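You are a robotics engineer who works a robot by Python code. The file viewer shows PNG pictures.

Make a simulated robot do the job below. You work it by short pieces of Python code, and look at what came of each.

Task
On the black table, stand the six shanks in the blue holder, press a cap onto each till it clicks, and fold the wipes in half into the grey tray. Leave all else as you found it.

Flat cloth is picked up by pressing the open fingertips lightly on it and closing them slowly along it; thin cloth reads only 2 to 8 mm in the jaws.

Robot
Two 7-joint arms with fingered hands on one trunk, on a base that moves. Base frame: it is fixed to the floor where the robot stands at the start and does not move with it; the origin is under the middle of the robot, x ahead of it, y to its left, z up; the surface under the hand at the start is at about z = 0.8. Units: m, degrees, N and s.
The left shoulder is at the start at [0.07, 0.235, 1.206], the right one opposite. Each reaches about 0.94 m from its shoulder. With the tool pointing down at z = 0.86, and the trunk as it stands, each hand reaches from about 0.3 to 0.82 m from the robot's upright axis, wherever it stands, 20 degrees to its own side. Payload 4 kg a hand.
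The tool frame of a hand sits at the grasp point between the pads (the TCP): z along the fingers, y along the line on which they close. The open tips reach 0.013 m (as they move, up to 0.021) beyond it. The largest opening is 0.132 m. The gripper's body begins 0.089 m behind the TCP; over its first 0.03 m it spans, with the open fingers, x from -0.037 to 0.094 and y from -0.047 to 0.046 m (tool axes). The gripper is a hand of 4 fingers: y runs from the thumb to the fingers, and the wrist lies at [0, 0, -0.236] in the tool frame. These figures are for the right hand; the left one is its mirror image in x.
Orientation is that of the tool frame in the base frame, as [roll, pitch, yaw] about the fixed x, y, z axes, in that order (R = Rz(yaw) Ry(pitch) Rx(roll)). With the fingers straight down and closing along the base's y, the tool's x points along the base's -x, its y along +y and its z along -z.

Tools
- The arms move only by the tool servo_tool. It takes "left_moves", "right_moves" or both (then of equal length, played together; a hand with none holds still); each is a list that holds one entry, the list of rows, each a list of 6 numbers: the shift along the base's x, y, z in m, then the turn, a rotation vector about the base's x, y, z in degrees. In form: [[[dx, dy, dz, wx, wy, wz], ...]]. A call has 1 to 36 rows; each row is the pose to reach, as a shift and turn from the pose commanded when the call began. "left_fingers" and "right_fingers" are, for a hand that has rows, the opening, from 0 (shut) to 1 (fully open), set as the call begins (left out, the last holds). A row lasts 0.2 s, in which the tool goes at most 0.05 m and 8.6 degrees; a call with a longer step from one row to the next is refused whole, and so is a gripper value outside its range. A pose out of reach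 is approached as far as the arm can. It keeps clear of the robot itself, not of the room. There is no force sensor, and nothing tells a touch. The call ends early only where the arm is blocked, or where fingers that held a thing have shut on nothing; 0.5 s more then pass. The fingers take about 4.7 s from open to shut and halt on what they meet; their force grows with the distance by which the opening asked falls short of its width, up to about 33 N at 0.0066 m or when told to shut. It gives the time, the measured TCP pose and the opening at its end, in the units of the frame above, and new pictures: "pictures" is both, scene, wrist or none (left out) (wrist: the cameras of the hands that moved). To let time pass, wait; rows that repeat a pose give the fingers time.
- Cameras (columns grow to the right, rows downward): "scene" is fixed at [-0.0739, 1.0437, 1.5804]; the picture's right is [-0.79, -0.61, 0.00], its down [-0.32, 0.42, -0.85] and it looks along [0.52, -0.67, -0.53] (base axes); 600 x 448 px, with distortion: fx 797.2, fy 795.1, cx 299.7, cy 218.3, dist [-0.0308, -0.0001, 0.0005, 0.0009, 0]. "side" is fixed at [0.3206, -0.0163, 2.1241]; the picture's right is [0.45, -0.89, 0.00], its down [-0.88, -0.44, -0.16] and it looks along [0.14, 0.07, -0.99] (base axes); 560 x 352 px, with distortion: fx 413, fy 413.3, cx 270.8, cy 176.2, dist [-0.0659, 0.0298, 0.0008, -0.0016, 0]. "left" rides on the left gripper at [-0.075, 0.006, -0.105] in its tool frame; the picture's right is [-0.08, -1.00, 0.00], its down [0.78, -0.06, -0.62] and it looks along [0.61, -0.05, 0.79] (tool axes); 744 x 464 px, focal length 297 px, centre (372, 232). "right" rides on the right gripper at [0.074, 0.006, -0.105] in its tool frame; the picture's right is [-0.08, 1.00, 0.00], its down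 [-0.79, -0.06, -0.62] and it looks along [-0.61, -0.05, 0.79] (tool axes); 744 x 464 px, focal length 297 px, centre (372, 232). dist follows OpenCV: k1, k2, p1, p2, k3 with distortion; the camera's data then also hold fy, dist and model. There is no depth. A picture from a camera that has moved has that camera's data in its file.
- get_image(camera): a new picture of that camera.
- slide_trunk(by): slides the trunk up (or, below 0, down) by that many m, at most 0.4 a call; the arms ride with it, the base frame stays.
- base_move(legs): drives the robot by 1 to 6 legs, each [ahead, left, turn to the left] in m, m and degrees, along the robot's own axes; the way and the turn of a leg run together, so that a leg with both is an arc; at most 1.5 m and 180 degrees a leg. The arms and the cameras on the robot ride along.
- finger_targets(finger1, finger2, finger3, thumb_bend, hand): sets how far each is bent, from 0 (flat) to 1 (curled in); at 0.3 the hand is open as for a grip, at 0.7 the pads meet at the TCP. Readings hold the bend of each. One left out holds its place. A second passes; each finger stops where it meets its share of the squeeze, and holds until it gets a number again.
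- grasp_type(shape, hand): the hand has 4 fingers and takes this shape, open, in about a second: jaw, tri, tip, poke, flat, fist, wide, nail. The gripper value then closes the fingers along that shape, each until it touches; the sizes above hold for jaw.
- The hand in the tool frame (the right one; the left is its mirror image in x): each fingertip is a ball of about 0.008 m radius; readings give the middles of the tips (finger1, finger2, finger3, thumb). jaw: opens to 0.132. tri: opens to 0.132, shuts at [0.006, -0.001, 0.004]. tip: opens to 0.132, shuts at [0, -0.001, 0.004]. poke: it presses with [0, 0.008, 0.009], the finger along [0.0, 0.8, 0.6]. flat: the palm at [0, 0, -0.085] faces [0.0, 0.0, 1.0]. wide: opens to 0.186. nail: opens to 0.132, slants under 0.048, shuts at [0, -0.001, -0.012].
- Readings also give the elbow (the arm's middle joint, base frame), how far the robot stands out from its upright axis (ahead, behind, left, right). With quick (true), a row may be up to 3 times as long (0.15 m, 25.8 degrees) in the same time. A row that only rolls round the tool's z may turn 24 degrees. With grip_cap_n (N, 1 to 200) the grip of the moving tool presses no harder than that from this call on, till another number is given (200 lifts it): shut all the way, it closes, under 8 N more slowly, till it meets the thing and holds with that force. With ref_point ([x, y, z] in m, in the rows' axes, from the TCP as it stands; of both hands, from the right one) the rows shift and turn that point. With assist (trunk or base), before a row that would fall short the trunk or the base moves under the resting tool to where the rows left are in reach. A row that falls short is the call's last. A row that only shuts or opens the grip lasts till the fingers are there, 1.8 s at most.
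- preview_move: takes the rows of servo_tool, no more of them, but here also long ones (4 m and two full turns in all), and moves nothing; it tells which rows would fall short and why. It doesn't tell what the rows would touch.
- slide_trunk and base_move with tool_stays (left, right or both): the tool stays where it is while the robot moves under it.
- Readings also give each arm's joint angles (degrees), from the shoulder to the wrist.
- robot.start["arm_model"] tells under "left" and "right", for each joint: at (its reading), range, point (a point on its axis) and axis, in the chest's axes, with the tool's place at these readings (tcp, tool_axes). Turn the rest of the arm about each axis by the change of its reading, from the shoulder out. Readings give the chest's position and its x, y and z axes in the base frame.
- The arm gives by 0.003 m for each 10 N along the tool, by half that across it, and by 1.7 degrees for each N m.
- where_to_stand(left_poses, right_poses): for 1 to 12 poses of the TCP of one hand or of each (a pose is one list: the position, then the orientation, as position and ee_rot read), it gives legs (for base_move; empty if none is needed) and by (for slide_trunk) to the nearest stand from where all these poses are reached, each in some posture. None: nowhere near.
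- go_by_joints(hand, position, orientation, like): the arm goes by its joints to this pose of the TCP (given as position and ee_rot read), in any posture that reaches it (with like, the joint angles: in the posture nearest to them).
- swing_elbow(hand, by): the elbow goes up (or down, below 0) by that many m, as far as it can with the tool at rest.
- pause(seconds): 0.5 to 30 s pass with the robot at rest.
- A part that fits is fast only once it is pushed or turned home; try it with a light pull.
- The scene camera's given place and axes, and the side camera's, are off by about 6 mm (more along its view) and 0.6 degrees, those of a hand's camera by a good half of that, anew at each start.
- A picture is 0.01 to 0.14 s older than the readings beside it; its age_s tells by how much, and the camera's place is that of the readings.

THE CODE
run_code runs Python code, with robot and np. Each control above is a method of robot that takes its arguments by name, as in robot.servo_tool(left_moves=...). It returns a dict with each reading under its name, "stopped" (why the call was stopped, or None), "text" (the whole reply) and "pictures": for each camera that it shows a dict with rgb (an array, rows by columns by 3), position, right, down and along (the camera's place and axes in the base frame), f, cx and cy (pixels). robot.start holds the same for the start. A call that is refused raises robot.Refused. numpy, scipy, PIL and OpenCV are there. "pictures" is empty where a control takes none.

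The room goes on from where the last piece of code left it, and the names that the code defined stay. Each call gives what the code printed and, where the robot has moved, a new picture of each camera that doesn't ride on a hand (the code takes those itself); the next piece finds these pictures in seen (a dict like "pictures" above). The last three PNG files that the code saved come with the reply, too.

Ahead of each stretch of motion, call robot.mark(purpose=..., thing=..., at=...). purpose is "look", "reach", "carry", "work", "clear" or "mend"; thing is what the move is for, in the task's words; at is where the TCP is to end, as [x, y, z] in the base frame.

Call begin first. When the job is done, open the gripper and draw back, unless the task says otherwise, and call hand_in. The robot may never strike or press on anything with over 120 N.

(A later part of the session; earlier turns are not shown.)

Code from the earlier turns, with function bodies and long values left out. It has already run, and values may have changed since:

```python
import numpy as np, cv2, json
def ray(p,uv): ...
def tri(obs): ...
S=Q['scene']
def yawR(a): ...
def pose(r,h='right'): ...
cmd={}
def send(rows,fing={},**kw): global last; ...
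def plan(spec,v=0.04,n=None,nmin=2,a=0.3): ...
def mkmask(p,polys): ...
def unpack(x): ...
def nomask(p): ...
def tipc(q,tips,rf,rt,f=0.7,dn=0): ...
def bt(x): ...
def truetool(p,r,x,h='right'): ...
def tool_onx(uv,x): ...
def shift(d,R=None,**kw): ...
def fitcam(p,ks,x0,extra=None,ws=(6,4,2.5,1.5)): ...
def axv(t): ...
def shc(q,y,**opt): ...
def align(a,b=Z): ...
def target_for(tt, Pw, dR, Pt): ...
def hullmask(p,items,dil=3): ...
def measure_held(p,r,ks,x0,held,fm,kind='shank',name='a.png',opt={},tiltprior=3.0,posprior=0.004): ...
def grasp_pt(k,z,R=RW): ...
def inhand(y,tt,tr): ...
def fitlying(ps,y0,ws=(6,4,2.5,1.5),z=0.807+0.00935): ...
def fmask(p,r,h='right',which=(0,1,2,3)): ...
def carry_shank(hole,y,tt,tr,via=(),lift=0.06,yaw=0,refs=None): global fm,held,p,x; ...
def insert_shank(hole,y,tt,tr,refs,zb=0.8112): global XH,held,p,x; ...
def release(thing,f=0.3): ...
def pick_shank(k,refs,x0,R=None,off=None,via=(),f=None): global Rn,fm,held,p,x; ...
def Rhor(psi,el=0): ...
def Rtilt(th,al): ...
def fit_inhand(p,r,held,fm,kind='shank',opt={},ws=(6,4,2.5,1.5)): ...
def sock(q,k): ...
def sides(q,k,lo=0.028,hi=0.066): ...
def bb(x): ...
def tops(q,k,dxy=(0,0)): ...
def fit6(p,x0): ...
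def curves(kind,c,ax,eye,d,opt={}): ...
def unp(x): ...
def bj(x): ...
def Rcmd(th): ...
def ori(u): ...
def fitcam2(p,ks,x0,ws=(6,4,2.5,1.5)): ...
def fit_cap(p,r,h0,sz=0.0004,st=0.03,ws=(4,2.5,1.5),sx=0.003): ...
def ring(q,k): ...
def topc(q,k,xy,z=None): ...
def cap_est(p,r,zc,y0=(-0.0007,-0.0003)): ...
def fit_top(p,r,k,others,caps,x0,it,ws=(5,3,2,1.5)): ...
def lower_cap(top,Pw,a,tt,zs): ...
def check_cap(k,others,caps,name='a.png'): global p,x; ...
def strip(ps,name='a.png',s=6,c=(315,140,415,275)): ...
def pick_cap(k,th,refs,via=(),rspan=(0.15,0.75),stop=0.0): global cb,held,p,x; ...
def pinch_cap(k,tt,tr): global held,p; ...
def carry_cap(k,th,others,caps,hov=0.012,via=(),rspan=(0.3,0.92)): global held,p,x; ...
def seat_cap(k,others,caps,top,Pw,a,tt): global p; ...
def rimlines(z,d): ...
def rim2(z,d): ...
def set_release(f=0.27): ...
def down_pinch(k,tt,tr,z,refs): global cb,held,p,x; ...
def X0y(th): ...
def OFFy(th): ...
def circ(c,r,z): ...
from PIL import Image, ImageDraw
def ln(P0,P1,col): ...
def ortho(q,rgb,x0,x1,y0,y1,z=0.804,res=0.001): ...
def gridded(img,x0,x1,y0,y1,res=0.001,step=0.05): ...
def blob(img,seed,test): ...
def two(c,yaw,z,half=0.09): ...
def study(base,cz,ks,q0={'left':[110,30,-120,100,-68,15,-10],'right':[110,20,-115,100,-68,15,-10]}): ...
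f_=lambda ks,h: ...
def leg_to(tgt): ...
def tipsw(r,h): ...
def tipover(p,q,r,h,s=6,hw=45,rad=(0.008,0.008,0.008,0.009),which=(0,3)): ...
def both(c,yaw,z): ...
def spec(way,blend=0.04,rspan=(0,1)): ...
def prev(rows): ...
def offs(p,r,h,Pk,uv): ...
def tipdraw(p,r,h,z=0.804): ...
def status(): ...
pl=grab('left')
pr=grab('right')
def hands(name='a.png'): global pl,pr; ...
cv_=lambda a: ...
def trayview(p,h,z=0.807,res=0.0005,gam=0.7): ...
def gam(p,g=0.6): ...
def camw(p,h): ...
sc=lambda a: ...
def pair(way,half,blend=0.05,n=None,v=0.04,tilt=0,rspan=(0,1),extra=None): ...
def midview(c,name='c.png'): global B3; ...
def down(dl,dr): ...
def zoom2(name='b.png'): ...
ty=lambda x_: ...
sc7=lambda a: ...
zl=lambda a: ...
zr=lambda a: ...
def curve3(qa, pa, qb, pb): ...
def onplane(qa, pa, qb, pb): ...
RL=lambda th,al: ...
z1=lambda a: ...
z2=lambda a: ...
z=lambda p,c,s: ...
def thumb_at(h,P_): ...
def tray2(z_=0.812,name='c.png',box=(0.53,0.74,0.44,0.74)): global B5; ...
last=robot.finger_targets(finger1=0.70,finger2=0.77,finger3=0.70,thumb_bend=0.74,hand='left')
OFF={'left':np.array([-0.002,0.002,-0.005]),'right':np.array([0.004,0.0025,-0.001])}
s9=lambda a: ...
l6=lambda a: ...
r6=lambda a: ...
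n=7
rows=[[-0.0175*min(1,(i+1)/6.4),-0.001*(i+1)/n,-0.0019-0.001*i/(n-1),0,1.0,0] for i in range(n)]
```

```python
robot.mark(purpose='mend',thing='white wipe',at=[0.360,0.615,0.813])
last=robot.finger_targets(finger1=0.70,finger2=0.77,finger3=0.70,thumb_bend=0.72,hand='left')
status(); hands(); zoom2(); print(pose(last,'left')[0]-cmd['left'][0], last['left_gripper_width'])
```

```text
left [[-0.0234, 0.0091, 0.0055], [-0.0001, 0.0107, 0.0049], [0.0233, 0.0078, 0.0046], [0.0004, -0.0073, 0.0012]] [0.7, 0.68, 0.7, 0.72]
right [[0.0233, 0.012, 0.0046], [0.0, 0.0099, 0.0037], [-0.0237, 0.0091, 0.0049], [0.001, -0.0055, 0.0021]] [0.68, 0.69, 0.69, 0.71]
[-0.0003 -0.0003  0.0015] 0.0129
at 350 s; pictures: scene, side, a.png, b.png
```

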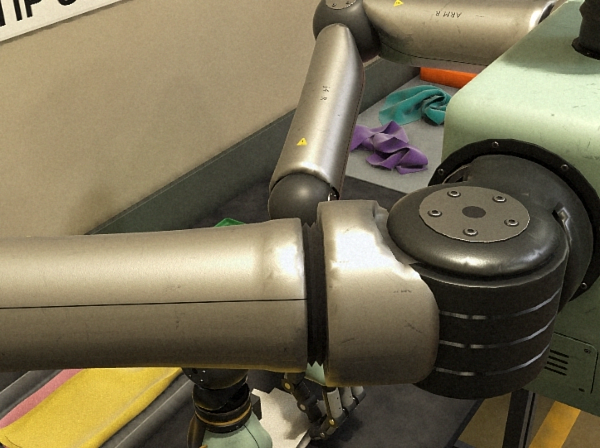

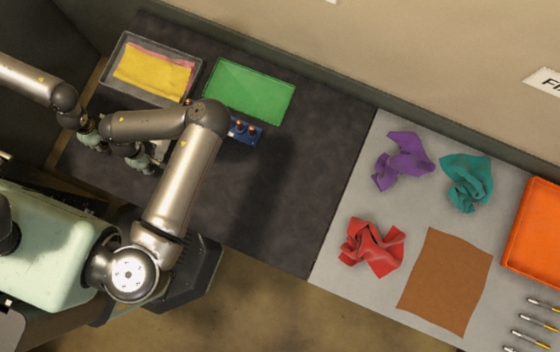

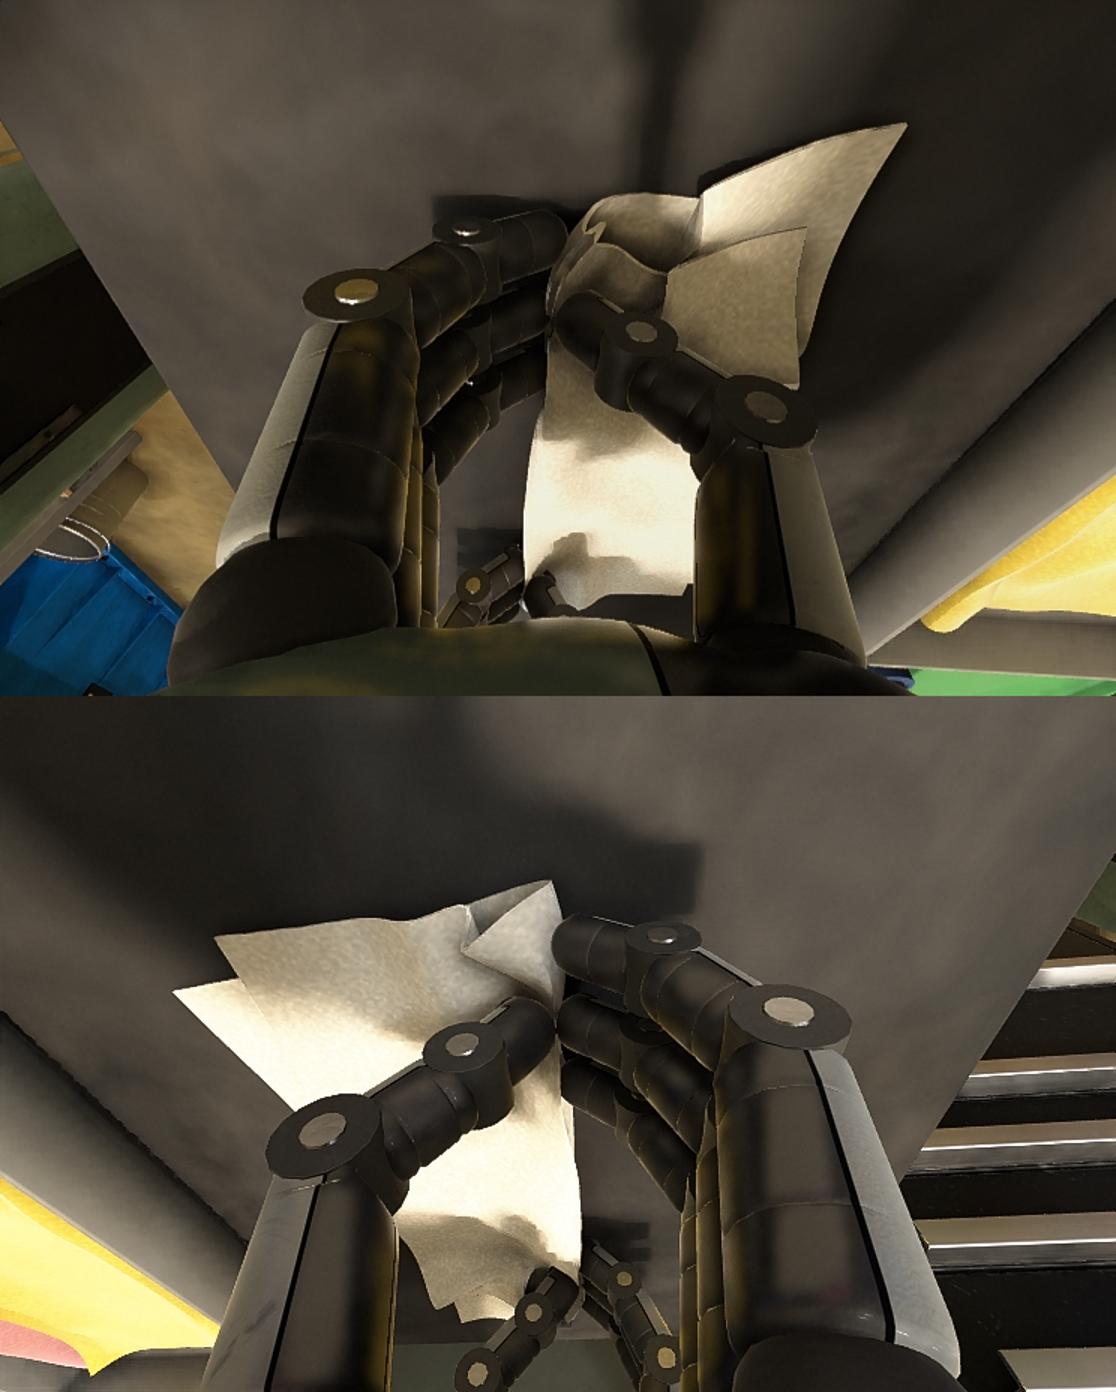

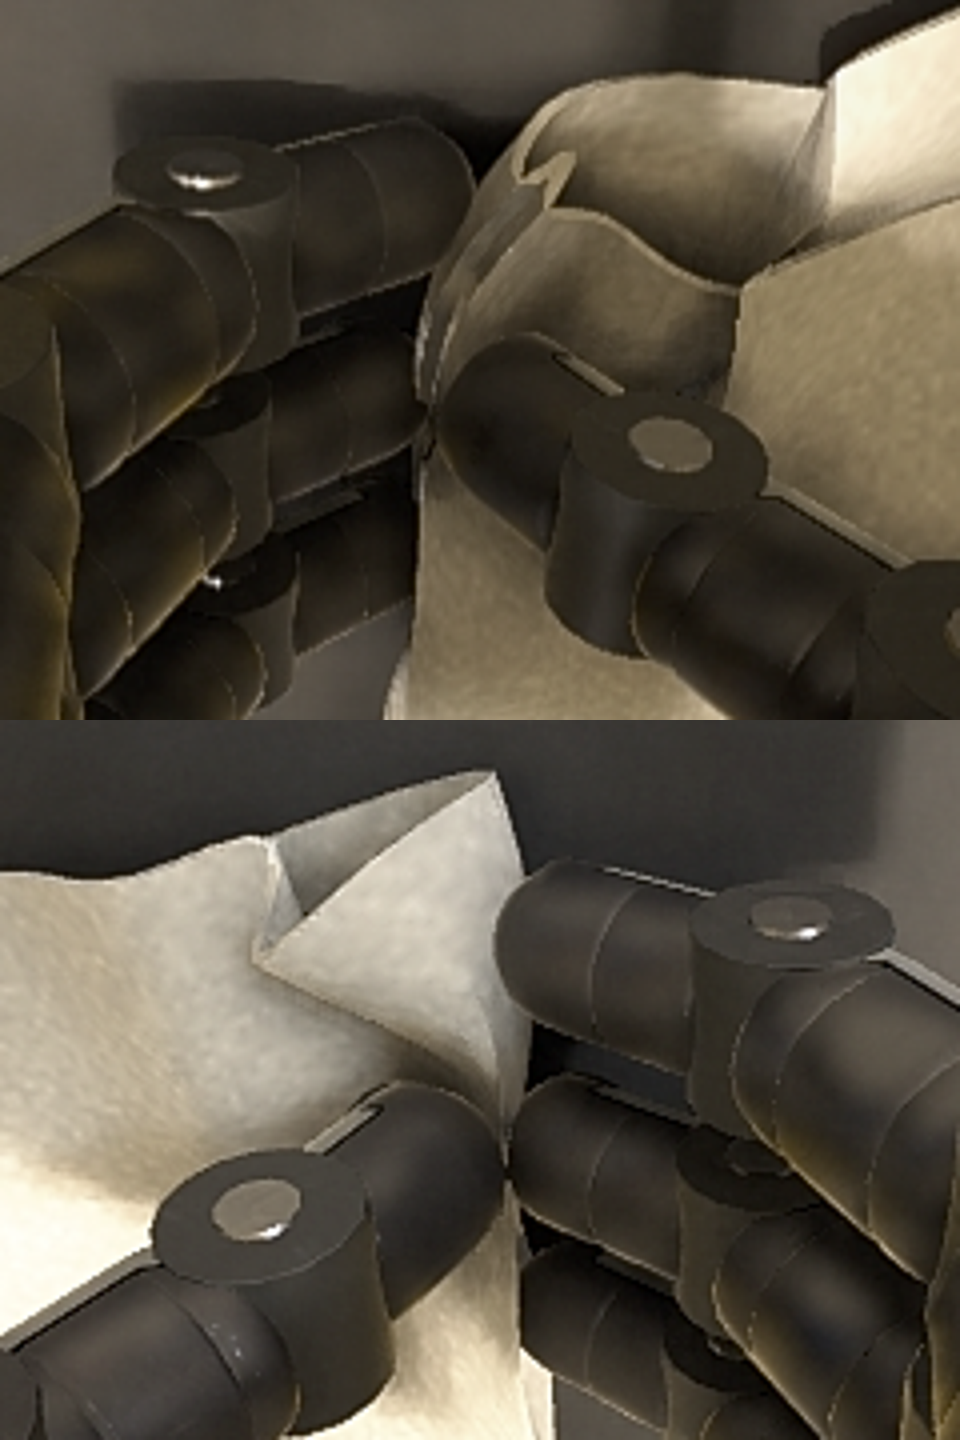

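```python
HP=0.0835
robot.mark(purpose='carry',thing='white wipe',at=[0.375,0.53,0.86])
rows=pair([(0.366,0.529,0.836,2.3),(0.373,0.530,0.862,2.8)],HP,blend=0.01,n=5)
send(rows); status(); hands(); zoom2()
```

```text
left t 351.5 pos [0.3667 0.6153 0.8567] err mm [-0.2 -0.1 -0.3] rot [-0.2 -0.2 -0.2] w 0.0146
right t 351.5 pos [0.3805 0.4494 0.8608] err mm [-0.6  0.3 -0.2] rot [-0.1 -0.2 -0.1] w 0.0146
left [[-0.023, 0.0085, 0.0052], [-0.0004, 0.007, 0.0031], [0.0233, 0.0078, 0.0046], [-0.0003, -0.0102, 0.0025]] [0.7, 0.71, 0.7, 0.69]
right [[0.0233, 0.012, 0.0046], [0.0, 0.0099, 0.0037], [-0.0237, 0.0091, 0.0049], [-0.0002, -0.0068, 0.0016]] [0.68, 0.69, 0.69, 0.71]
at 351 s; pictures: scene, side, a.png, b.png
```

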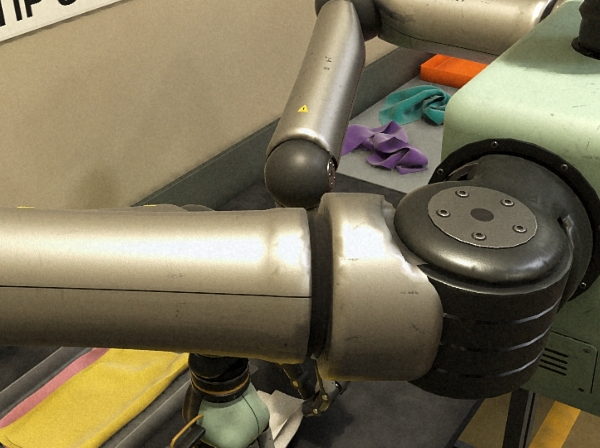

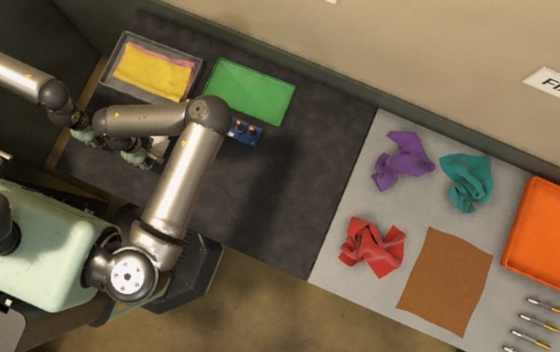

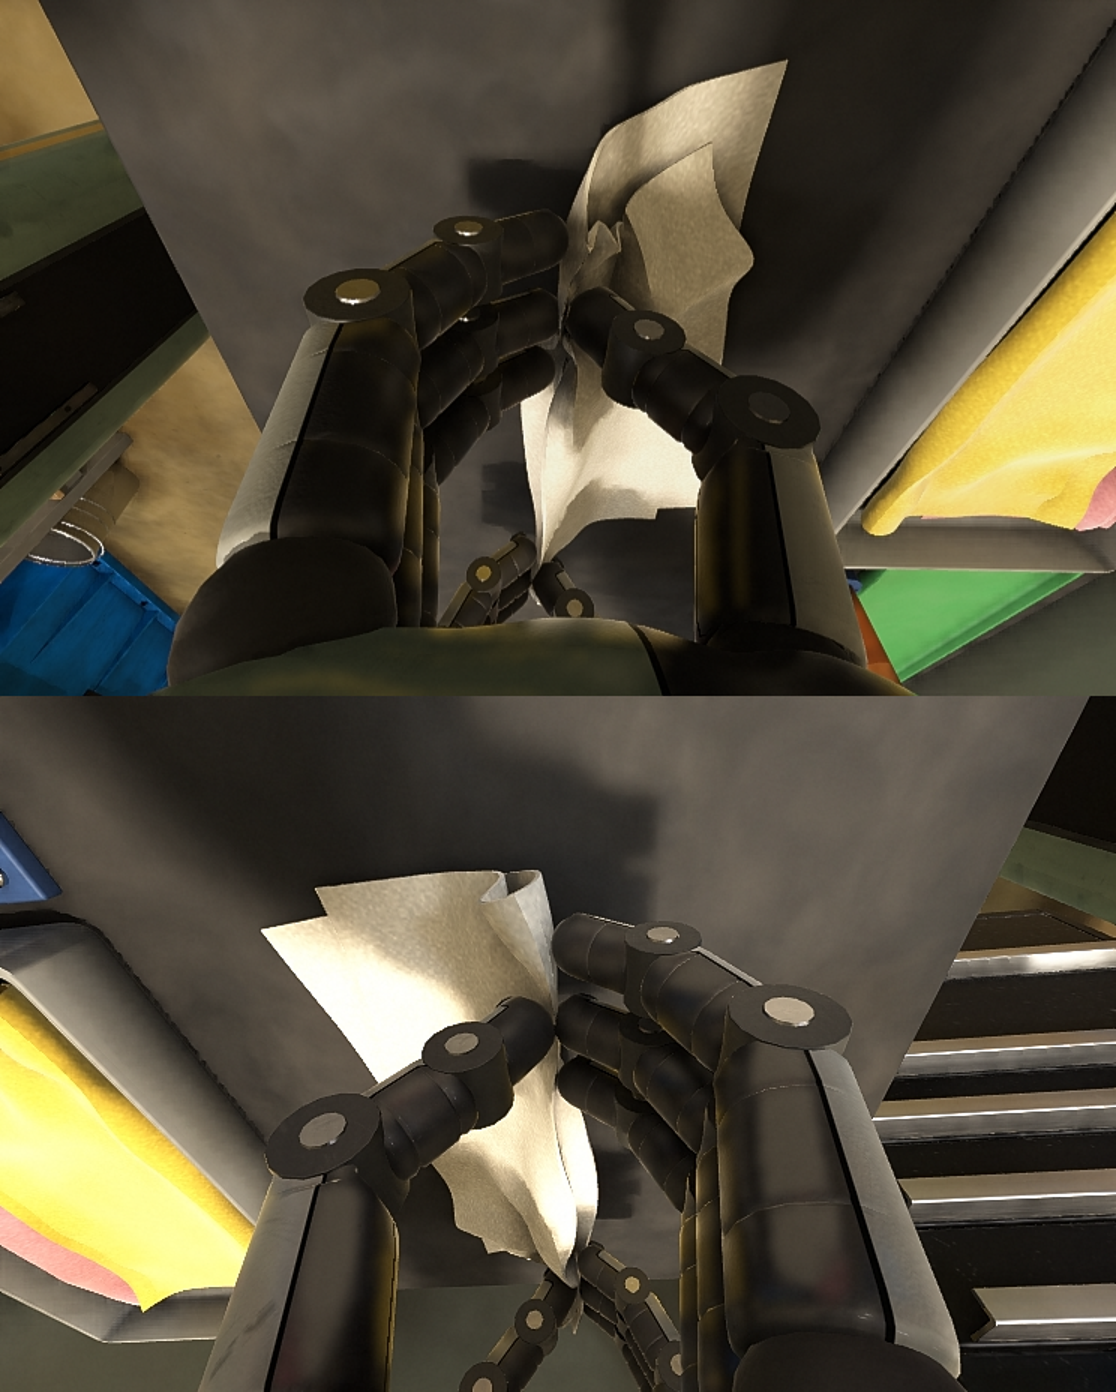

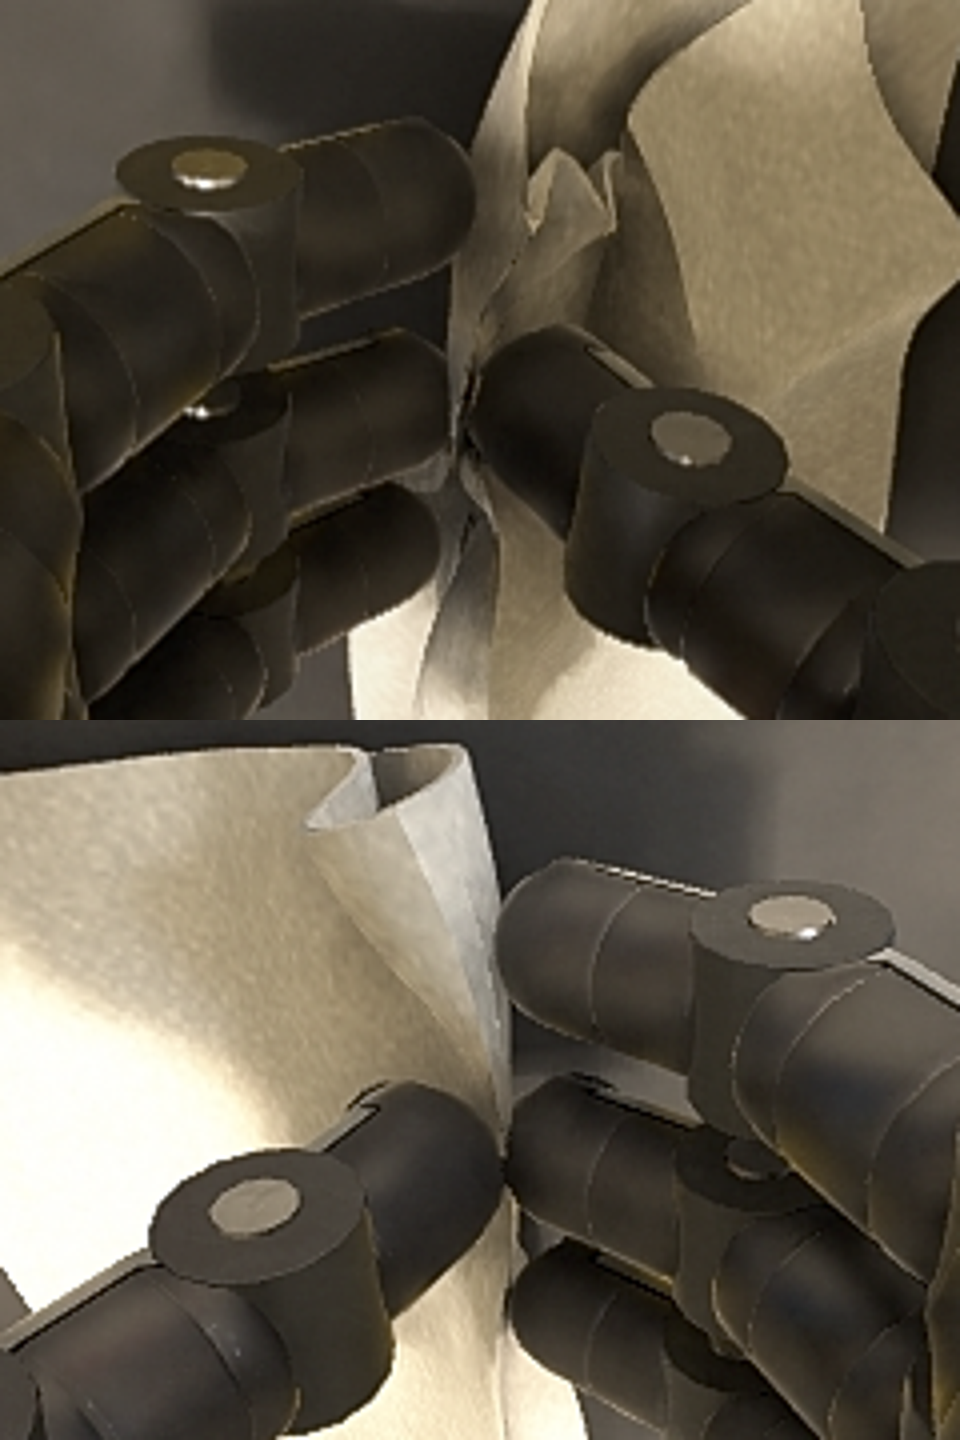

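```python
robot.mark(purpose='carry',thing='white wipe',at=[0.47,0.565,0.975])
rows=pair([(0.395,0.535,0.925,3.2),(0.47,0.565,0.975,4.5)],HP,blend=0.04,v=0.03)
prev(rows)
send(rows); status(); hands(); zoom2()
```

```text
every row is in reach
left fingertips at the last pose, as now bent (base frame): [[0.452, 0.672, 0.965], [0.453, 0.649, 0.967], [0.455, 0.626, 0.965], [0.471, 0.651, 0.967]]
right fingertips at the last pose, as now bent (base frame): [[0.47, 0.46, 0.969], [0.47, 0.483, 0.97], [0.469, 0.506, 0.968], [0.487, 0.485, 0.972]]
left t 353.2 pos [0.4613 0.6504 0.9698] err mm [-0.1  0.2 -0.2] rot [ 0.2 -0.2  0.1] w 0.0146
right t 353.2 pos [0.481  0.4844 0.9738] err mm [ 0.4  0.1 -0.2] rot [ 0.  -0.1 -0.3] w 0.0148
left [[-0.023, 0.0085, 0.0052], [-0.0004, 0.007, 0.0031], [0.0233, 0.0078, 0.0046], [-0.0003, -0.0102, 0.0025]] [0.7, 0.71, 0.7, 0.69]
right [[0.0233, 0.012, 0.0046], [0.0, 0.0099, 0.0037], [-0.0237, 0.0091, 0.0049], [-0.0002, -0.0068, 0.0016]] [0.68, 0.7, 0.69, 0.71]
at 353 s; pictures: scene, side, a.png, b.png
```

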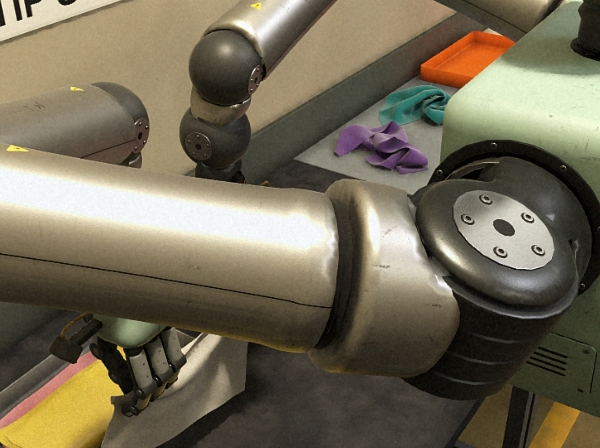

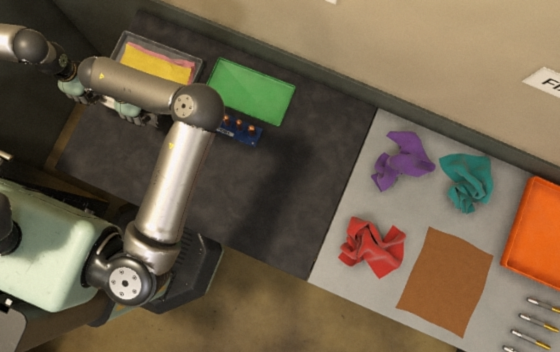

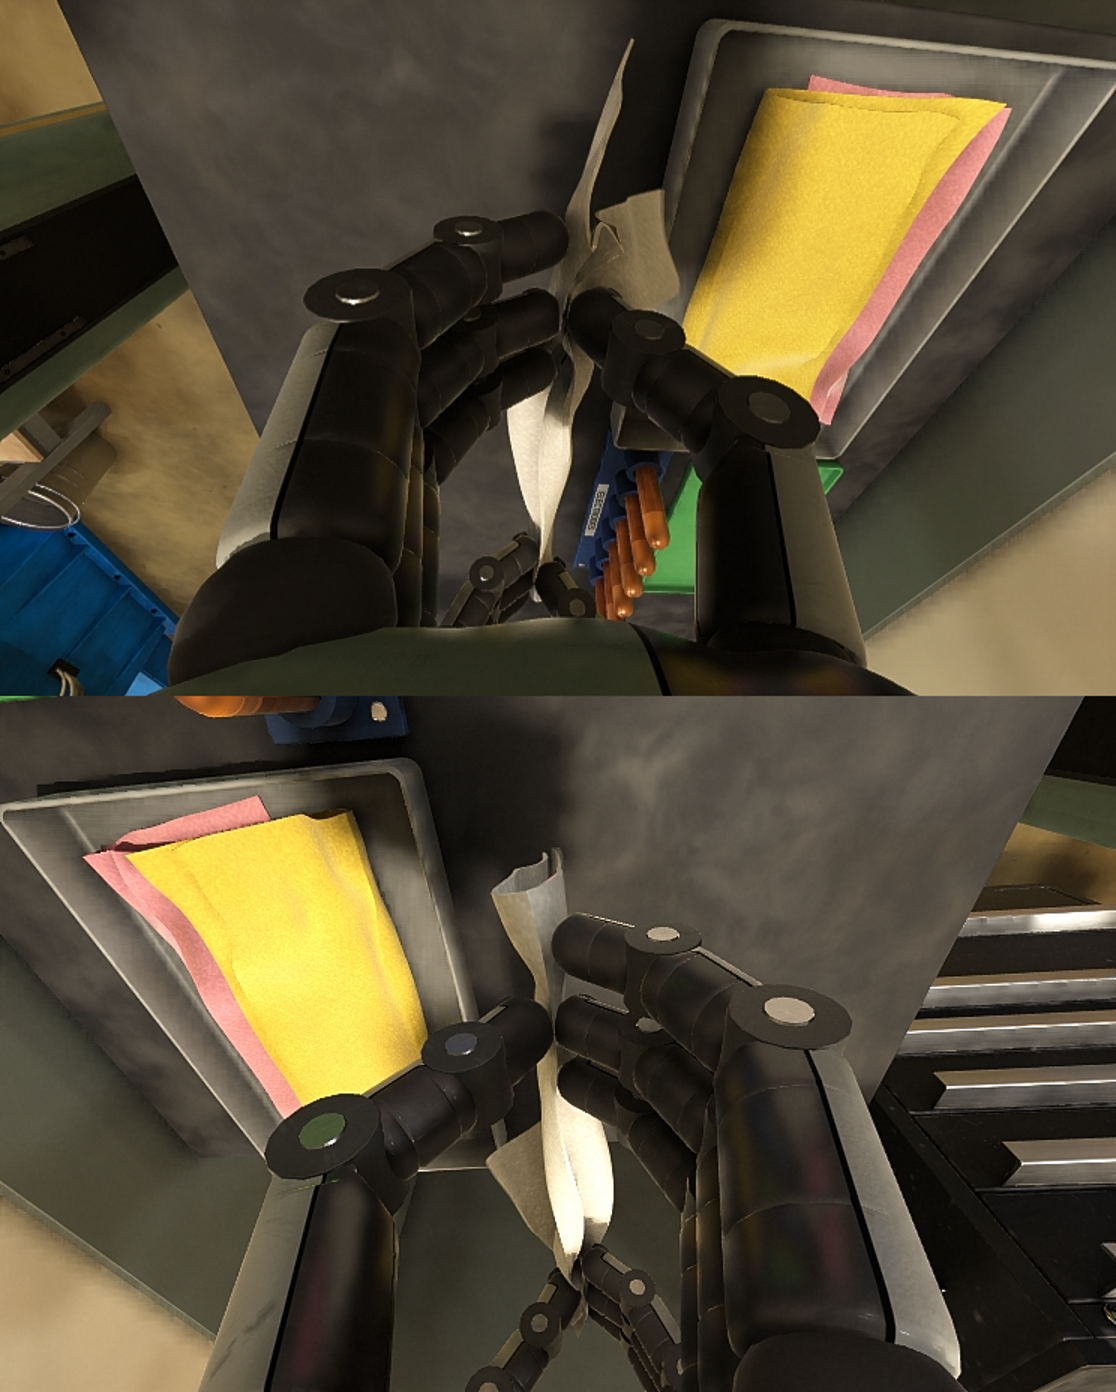

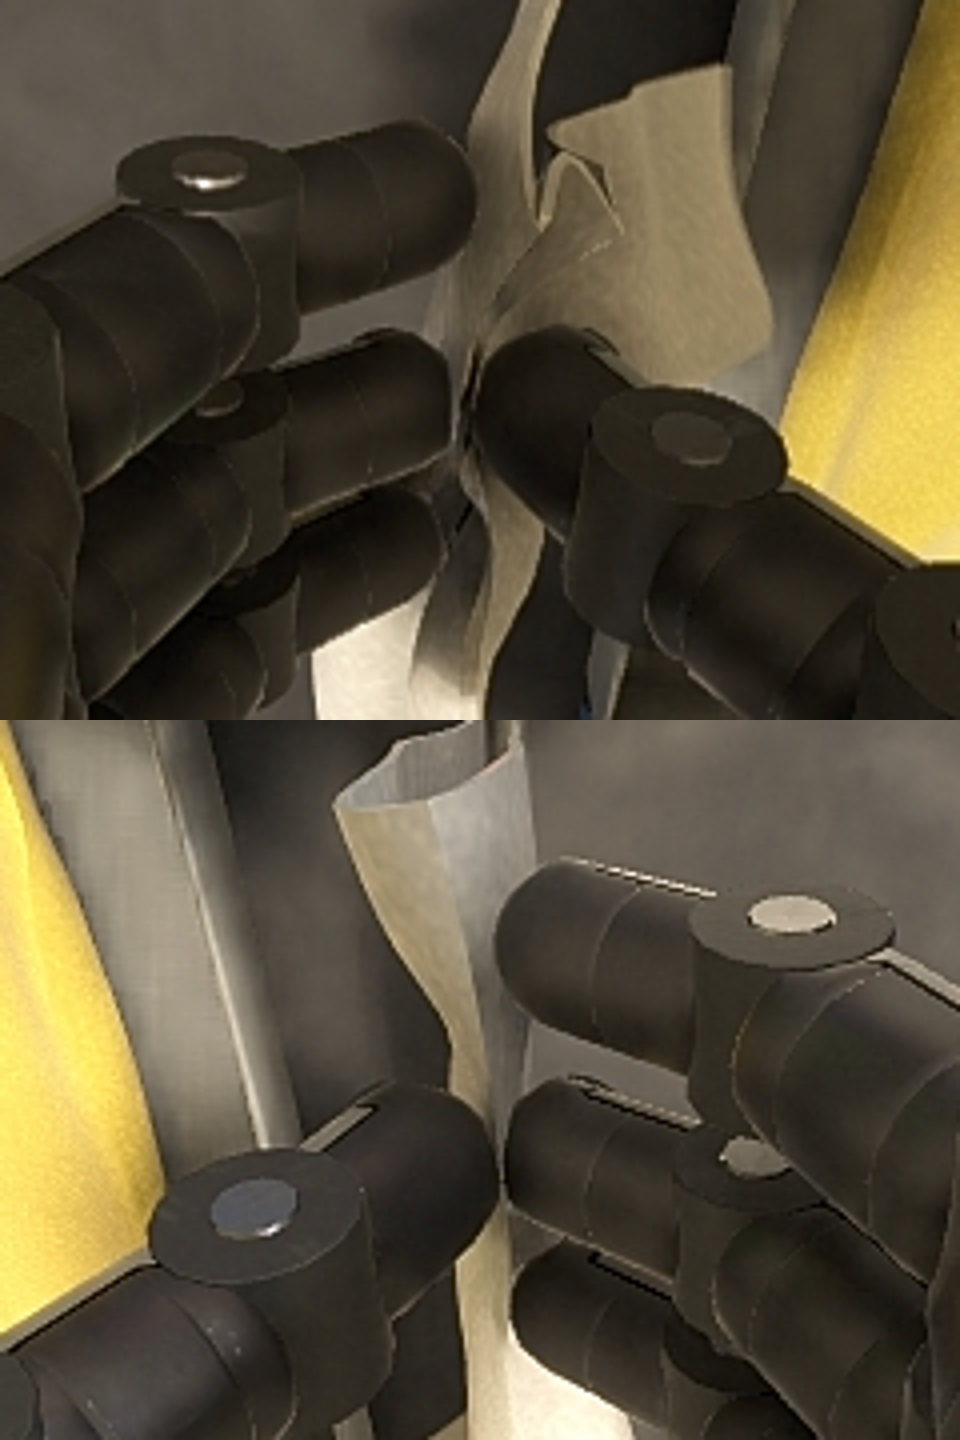

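```python
ql=camw(pl,'left'); qr=camw(pr,'right')
PL=pose(last,'left')[0]-OFF['left']; PR=pose(last,'right')[0]-OFF['right']; print(PL,PR)
def ondist(q,uv,P,d):
    o,v=ray(q,uv); b_=v@(P-o); c_=(P-o)@(P-o)-d*d; t=b_+np.sqrt(max(b_*b_-c_,0)); return o+v*t
for d in (0.095,0.11,0.125): print('A',d,ondist(ql,(631/1.5,40/1.5),PL,d))
for d in (0.07,0.085,0.10): print('B',d,ondist(ql,(662/1.5,191/1.5),PL,d))
print('pleat',tri([(ql,(680/1.5,288/1.5)),(qr,(487/1.5,(1160-696)/1.5))]))
print('C scene', ondist(S,(245,386),PR,0.14), ondist(S,(245,386),PR,0.13))
tray2(0.818,'t.png',box=(0.50,0.76,0.42,0.76))
g=gam(pr,0.7)['rgb']; a_=Image.fromarray(g).crop((290,80,450,440)).resize((640,1440),Image.BICUBIC)
g=gam(pl,0.7)['rgb']; b_=Image.fromarray(g).crop((320,20,480,380)).resize((640,1440),Image.BICUBIC)
Image.fromarray(np.hstack([np.array(b_),np.array(a_)])).save('b.png')
Image.fromarray(seen['scene']['rgb']).crop((60,300,300,448)).resize((1200,740),Image.BICUBIC).save('s.png')
```

```text
[0.4633 0.6484 0.9748] [0.477  0.4819 0.9748]
A 0.095 [0.4755 0.7161 0.9093]
A 0.11 [0.4785 0.7154 0.8889]
A 0.125 [0.4812 0.7148 0.8704]
B 0.07 [0.4967 0.6743 0.919 ]
B 0.085 [0.5017 0.6692 0.9019]
B 0.1 [0.5062 0.6646 0.8859]
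pleat (array([0.5196, 0.6292, 0.9049]), [0.0022, 0.0022])
C scene [0.4736 0.4684 0.8355] [0.4664 0.476  0.8454]
at 353 s; pictures: t.png, b.png, s.png
```

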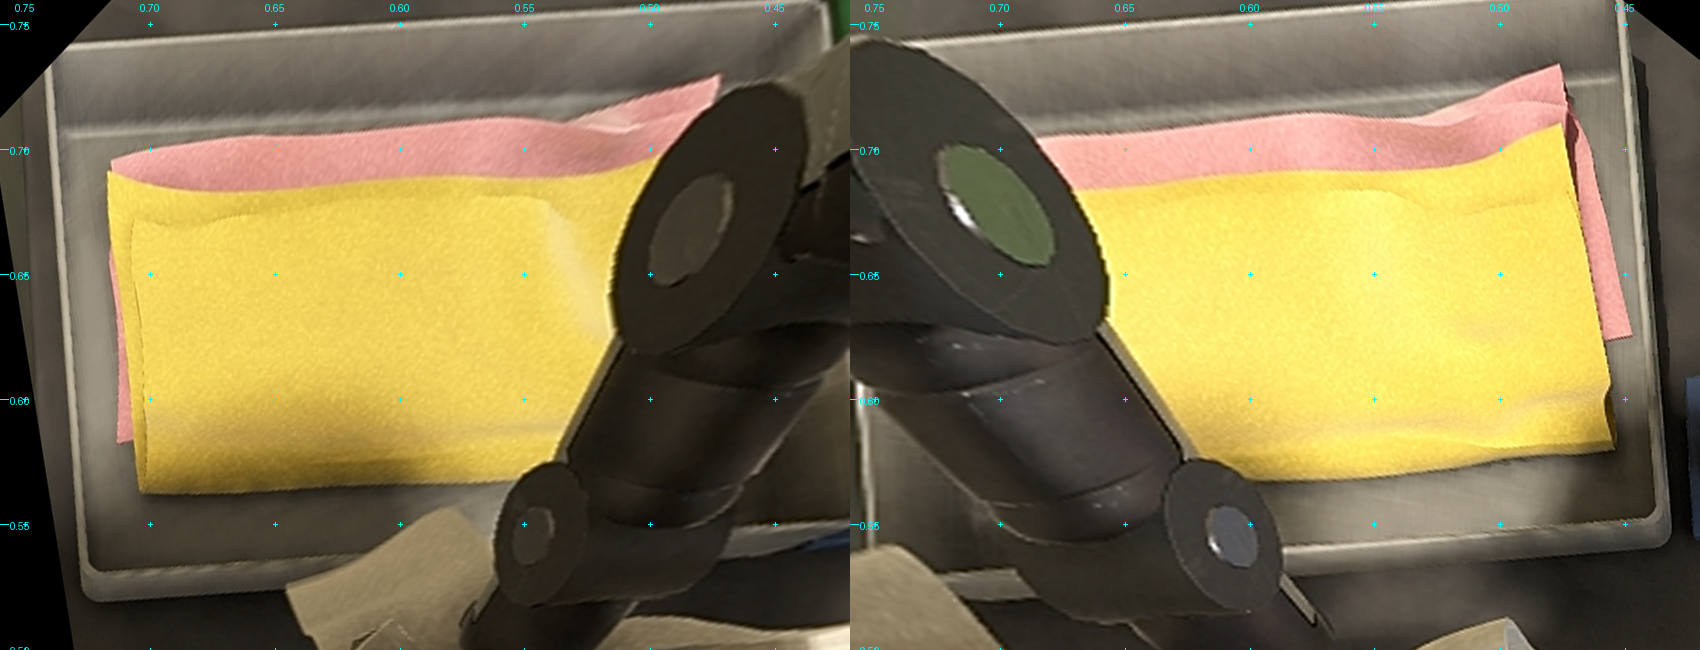

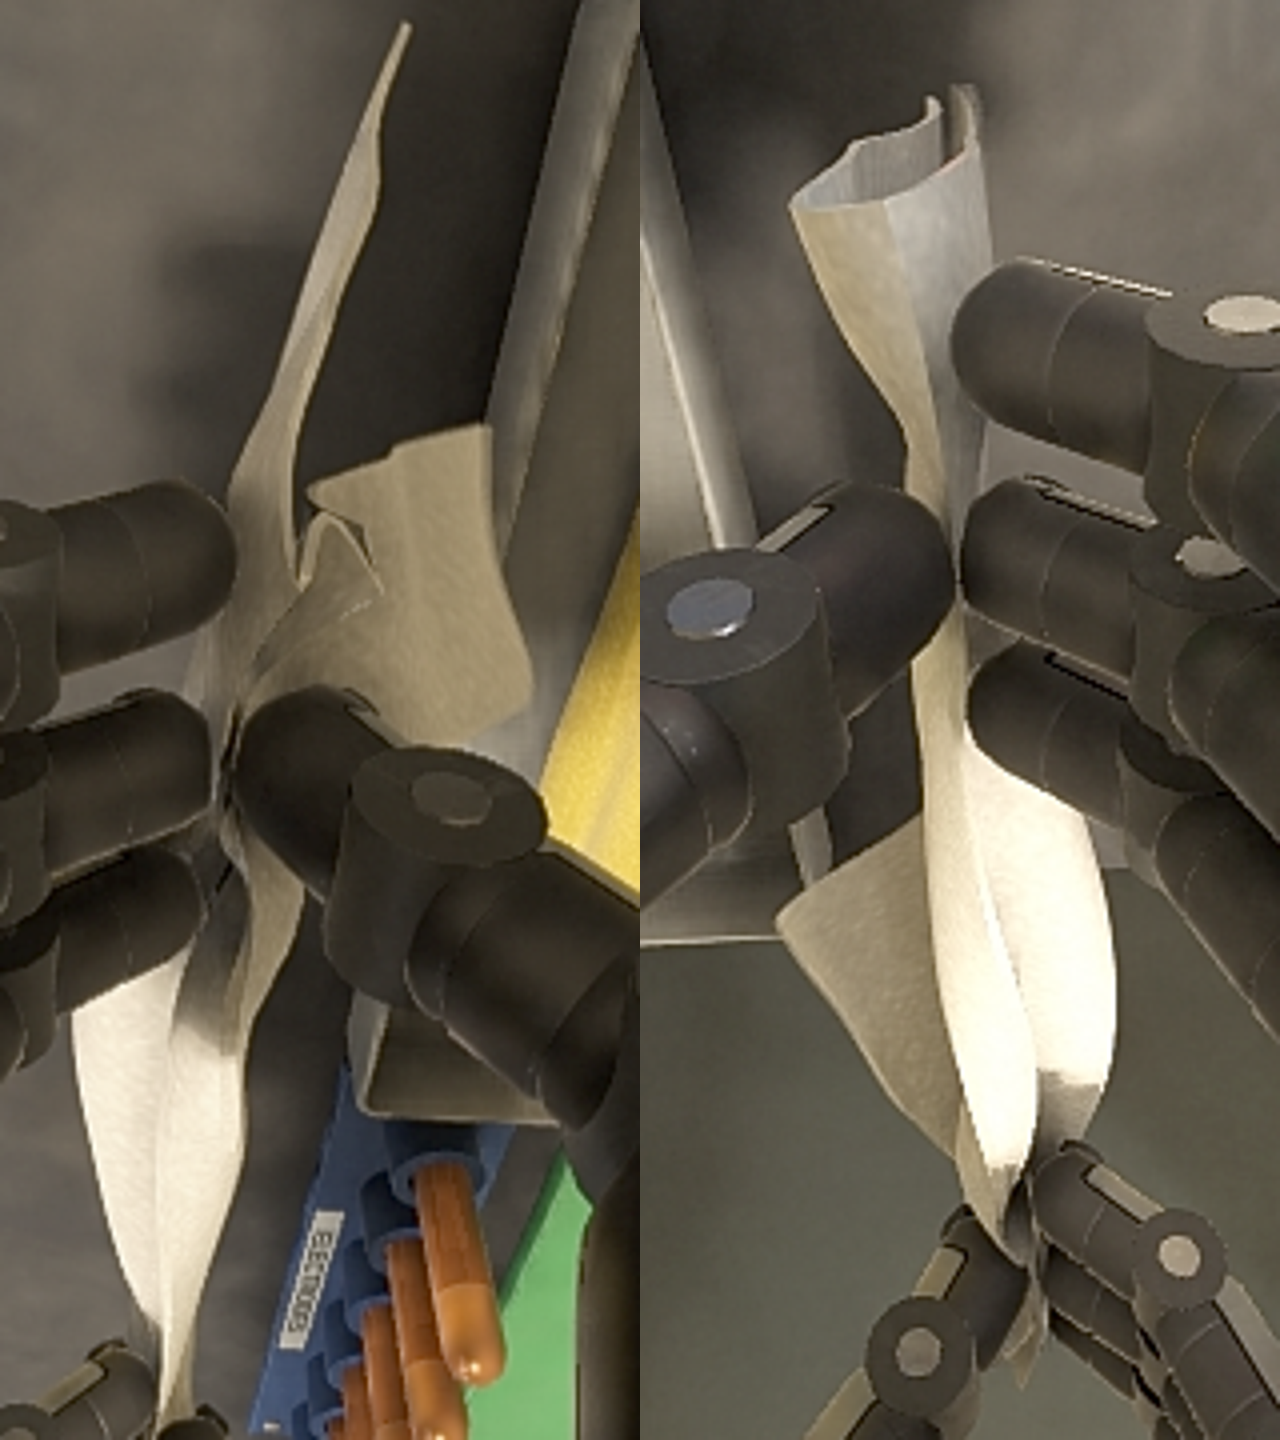

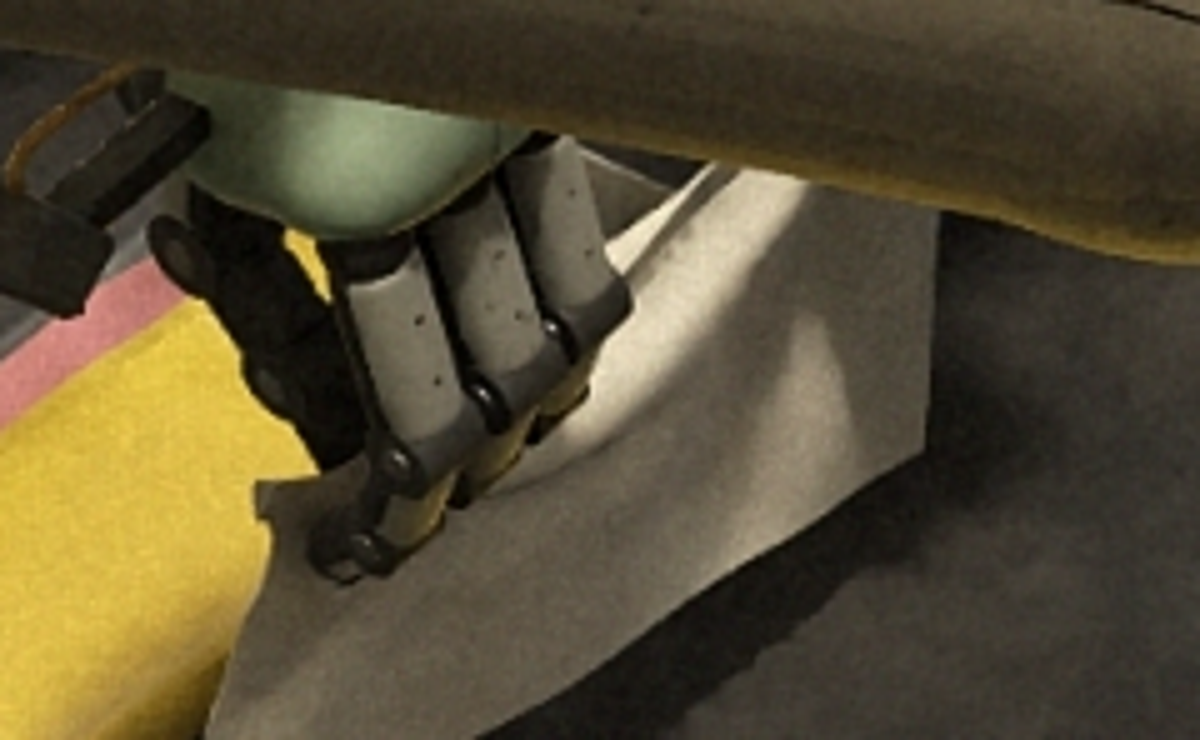

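```python
def two_(wl,wr,blend=0.04,v=0.035,n=None,th=94.5):
    sp={h:dict(wps=[np.array(p)+OFF[h] for p in w],R=yawR(th),blend=blend,rspan=(0,1)) for h,w in (('left',wl),('right',wr))}
    return plan(sp,v=v,n=n)
robot.mark(purpose='carry',thing='white wipe',at=[0.69,0.587,0.96])
rows=two_([(0.53,0.658,0.962),(0.61,0.664,0.957),(0.681,0.668,0.944)],[(0.548,0.493,0.984),(0.63,0.50,0.984),(0.702,0.506,0.972)],v=0.032)
L_=np.array(rows['left'])[:,:3]+cmd['left'][0]-OFF['left']; R_=np.array(rows['right'])[:,:3]+cmd['right'][0]-OFF['right']
print(np.linalg.norm(L_-R_,axis=1).round(4), np.linalg.norm(PL-PR))
r_=prev(rows)
if 'every row is in reach' in r_['text']:
    send(rows); status(); hands(); zoom2()
```

```text
[0.1669 0.1669 0.167  0.1673 0.1674 0.1672 0.1669 0.1664 0.1659 0.1657] 0.16706268284688833
every row is in reach
left fingertips at the last pose, as now bent (base frame): [[0.669, 0.692, 0.934], [0.671, 0.669, 0.936], [0.673, 0.646, 0.934], [0.689, 0.671, 0.936]]
right fingertips at the last pose, as now bent (base frame): [[0.695, 0.484, 0.966], [0.696, 0.508, 0.967], [0.695, 0.531, 0.965], [0.713, 0.509, 0.969]]
left t 356.8 pos [0.6787 0.6691 0.9392] err mm [-0.3 -0.9  0.2] rot [-0.2 -0.3  0. ] w 0.0146
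right t 356.8 pos [0.7056 0.5083 0.9707] err mm [-0.4 -0.2 -0.3] rot [-0.1 -0.1  0.2] w 0.0148
left [[-0.023, 0.0085, 0.0052], [-0.0004, 0.007, 0.0031], [0.0233, 0.0078, 0.0046], [-0.0003, -0.0102, 0.0025]] [0.7, 0.71, 0.7, 0.69]
right [[0.0233, 0.012, 0.0046], [0.0004, 0.0094, 0.0039], [-0.0237, 0.0091, 0.0049], [-0.0002, -0.0068, 0.0016]] [0.68, 0.7, 0.69, 0.71]
at 357 s; pictures: scene, side, a.png, b.png
```

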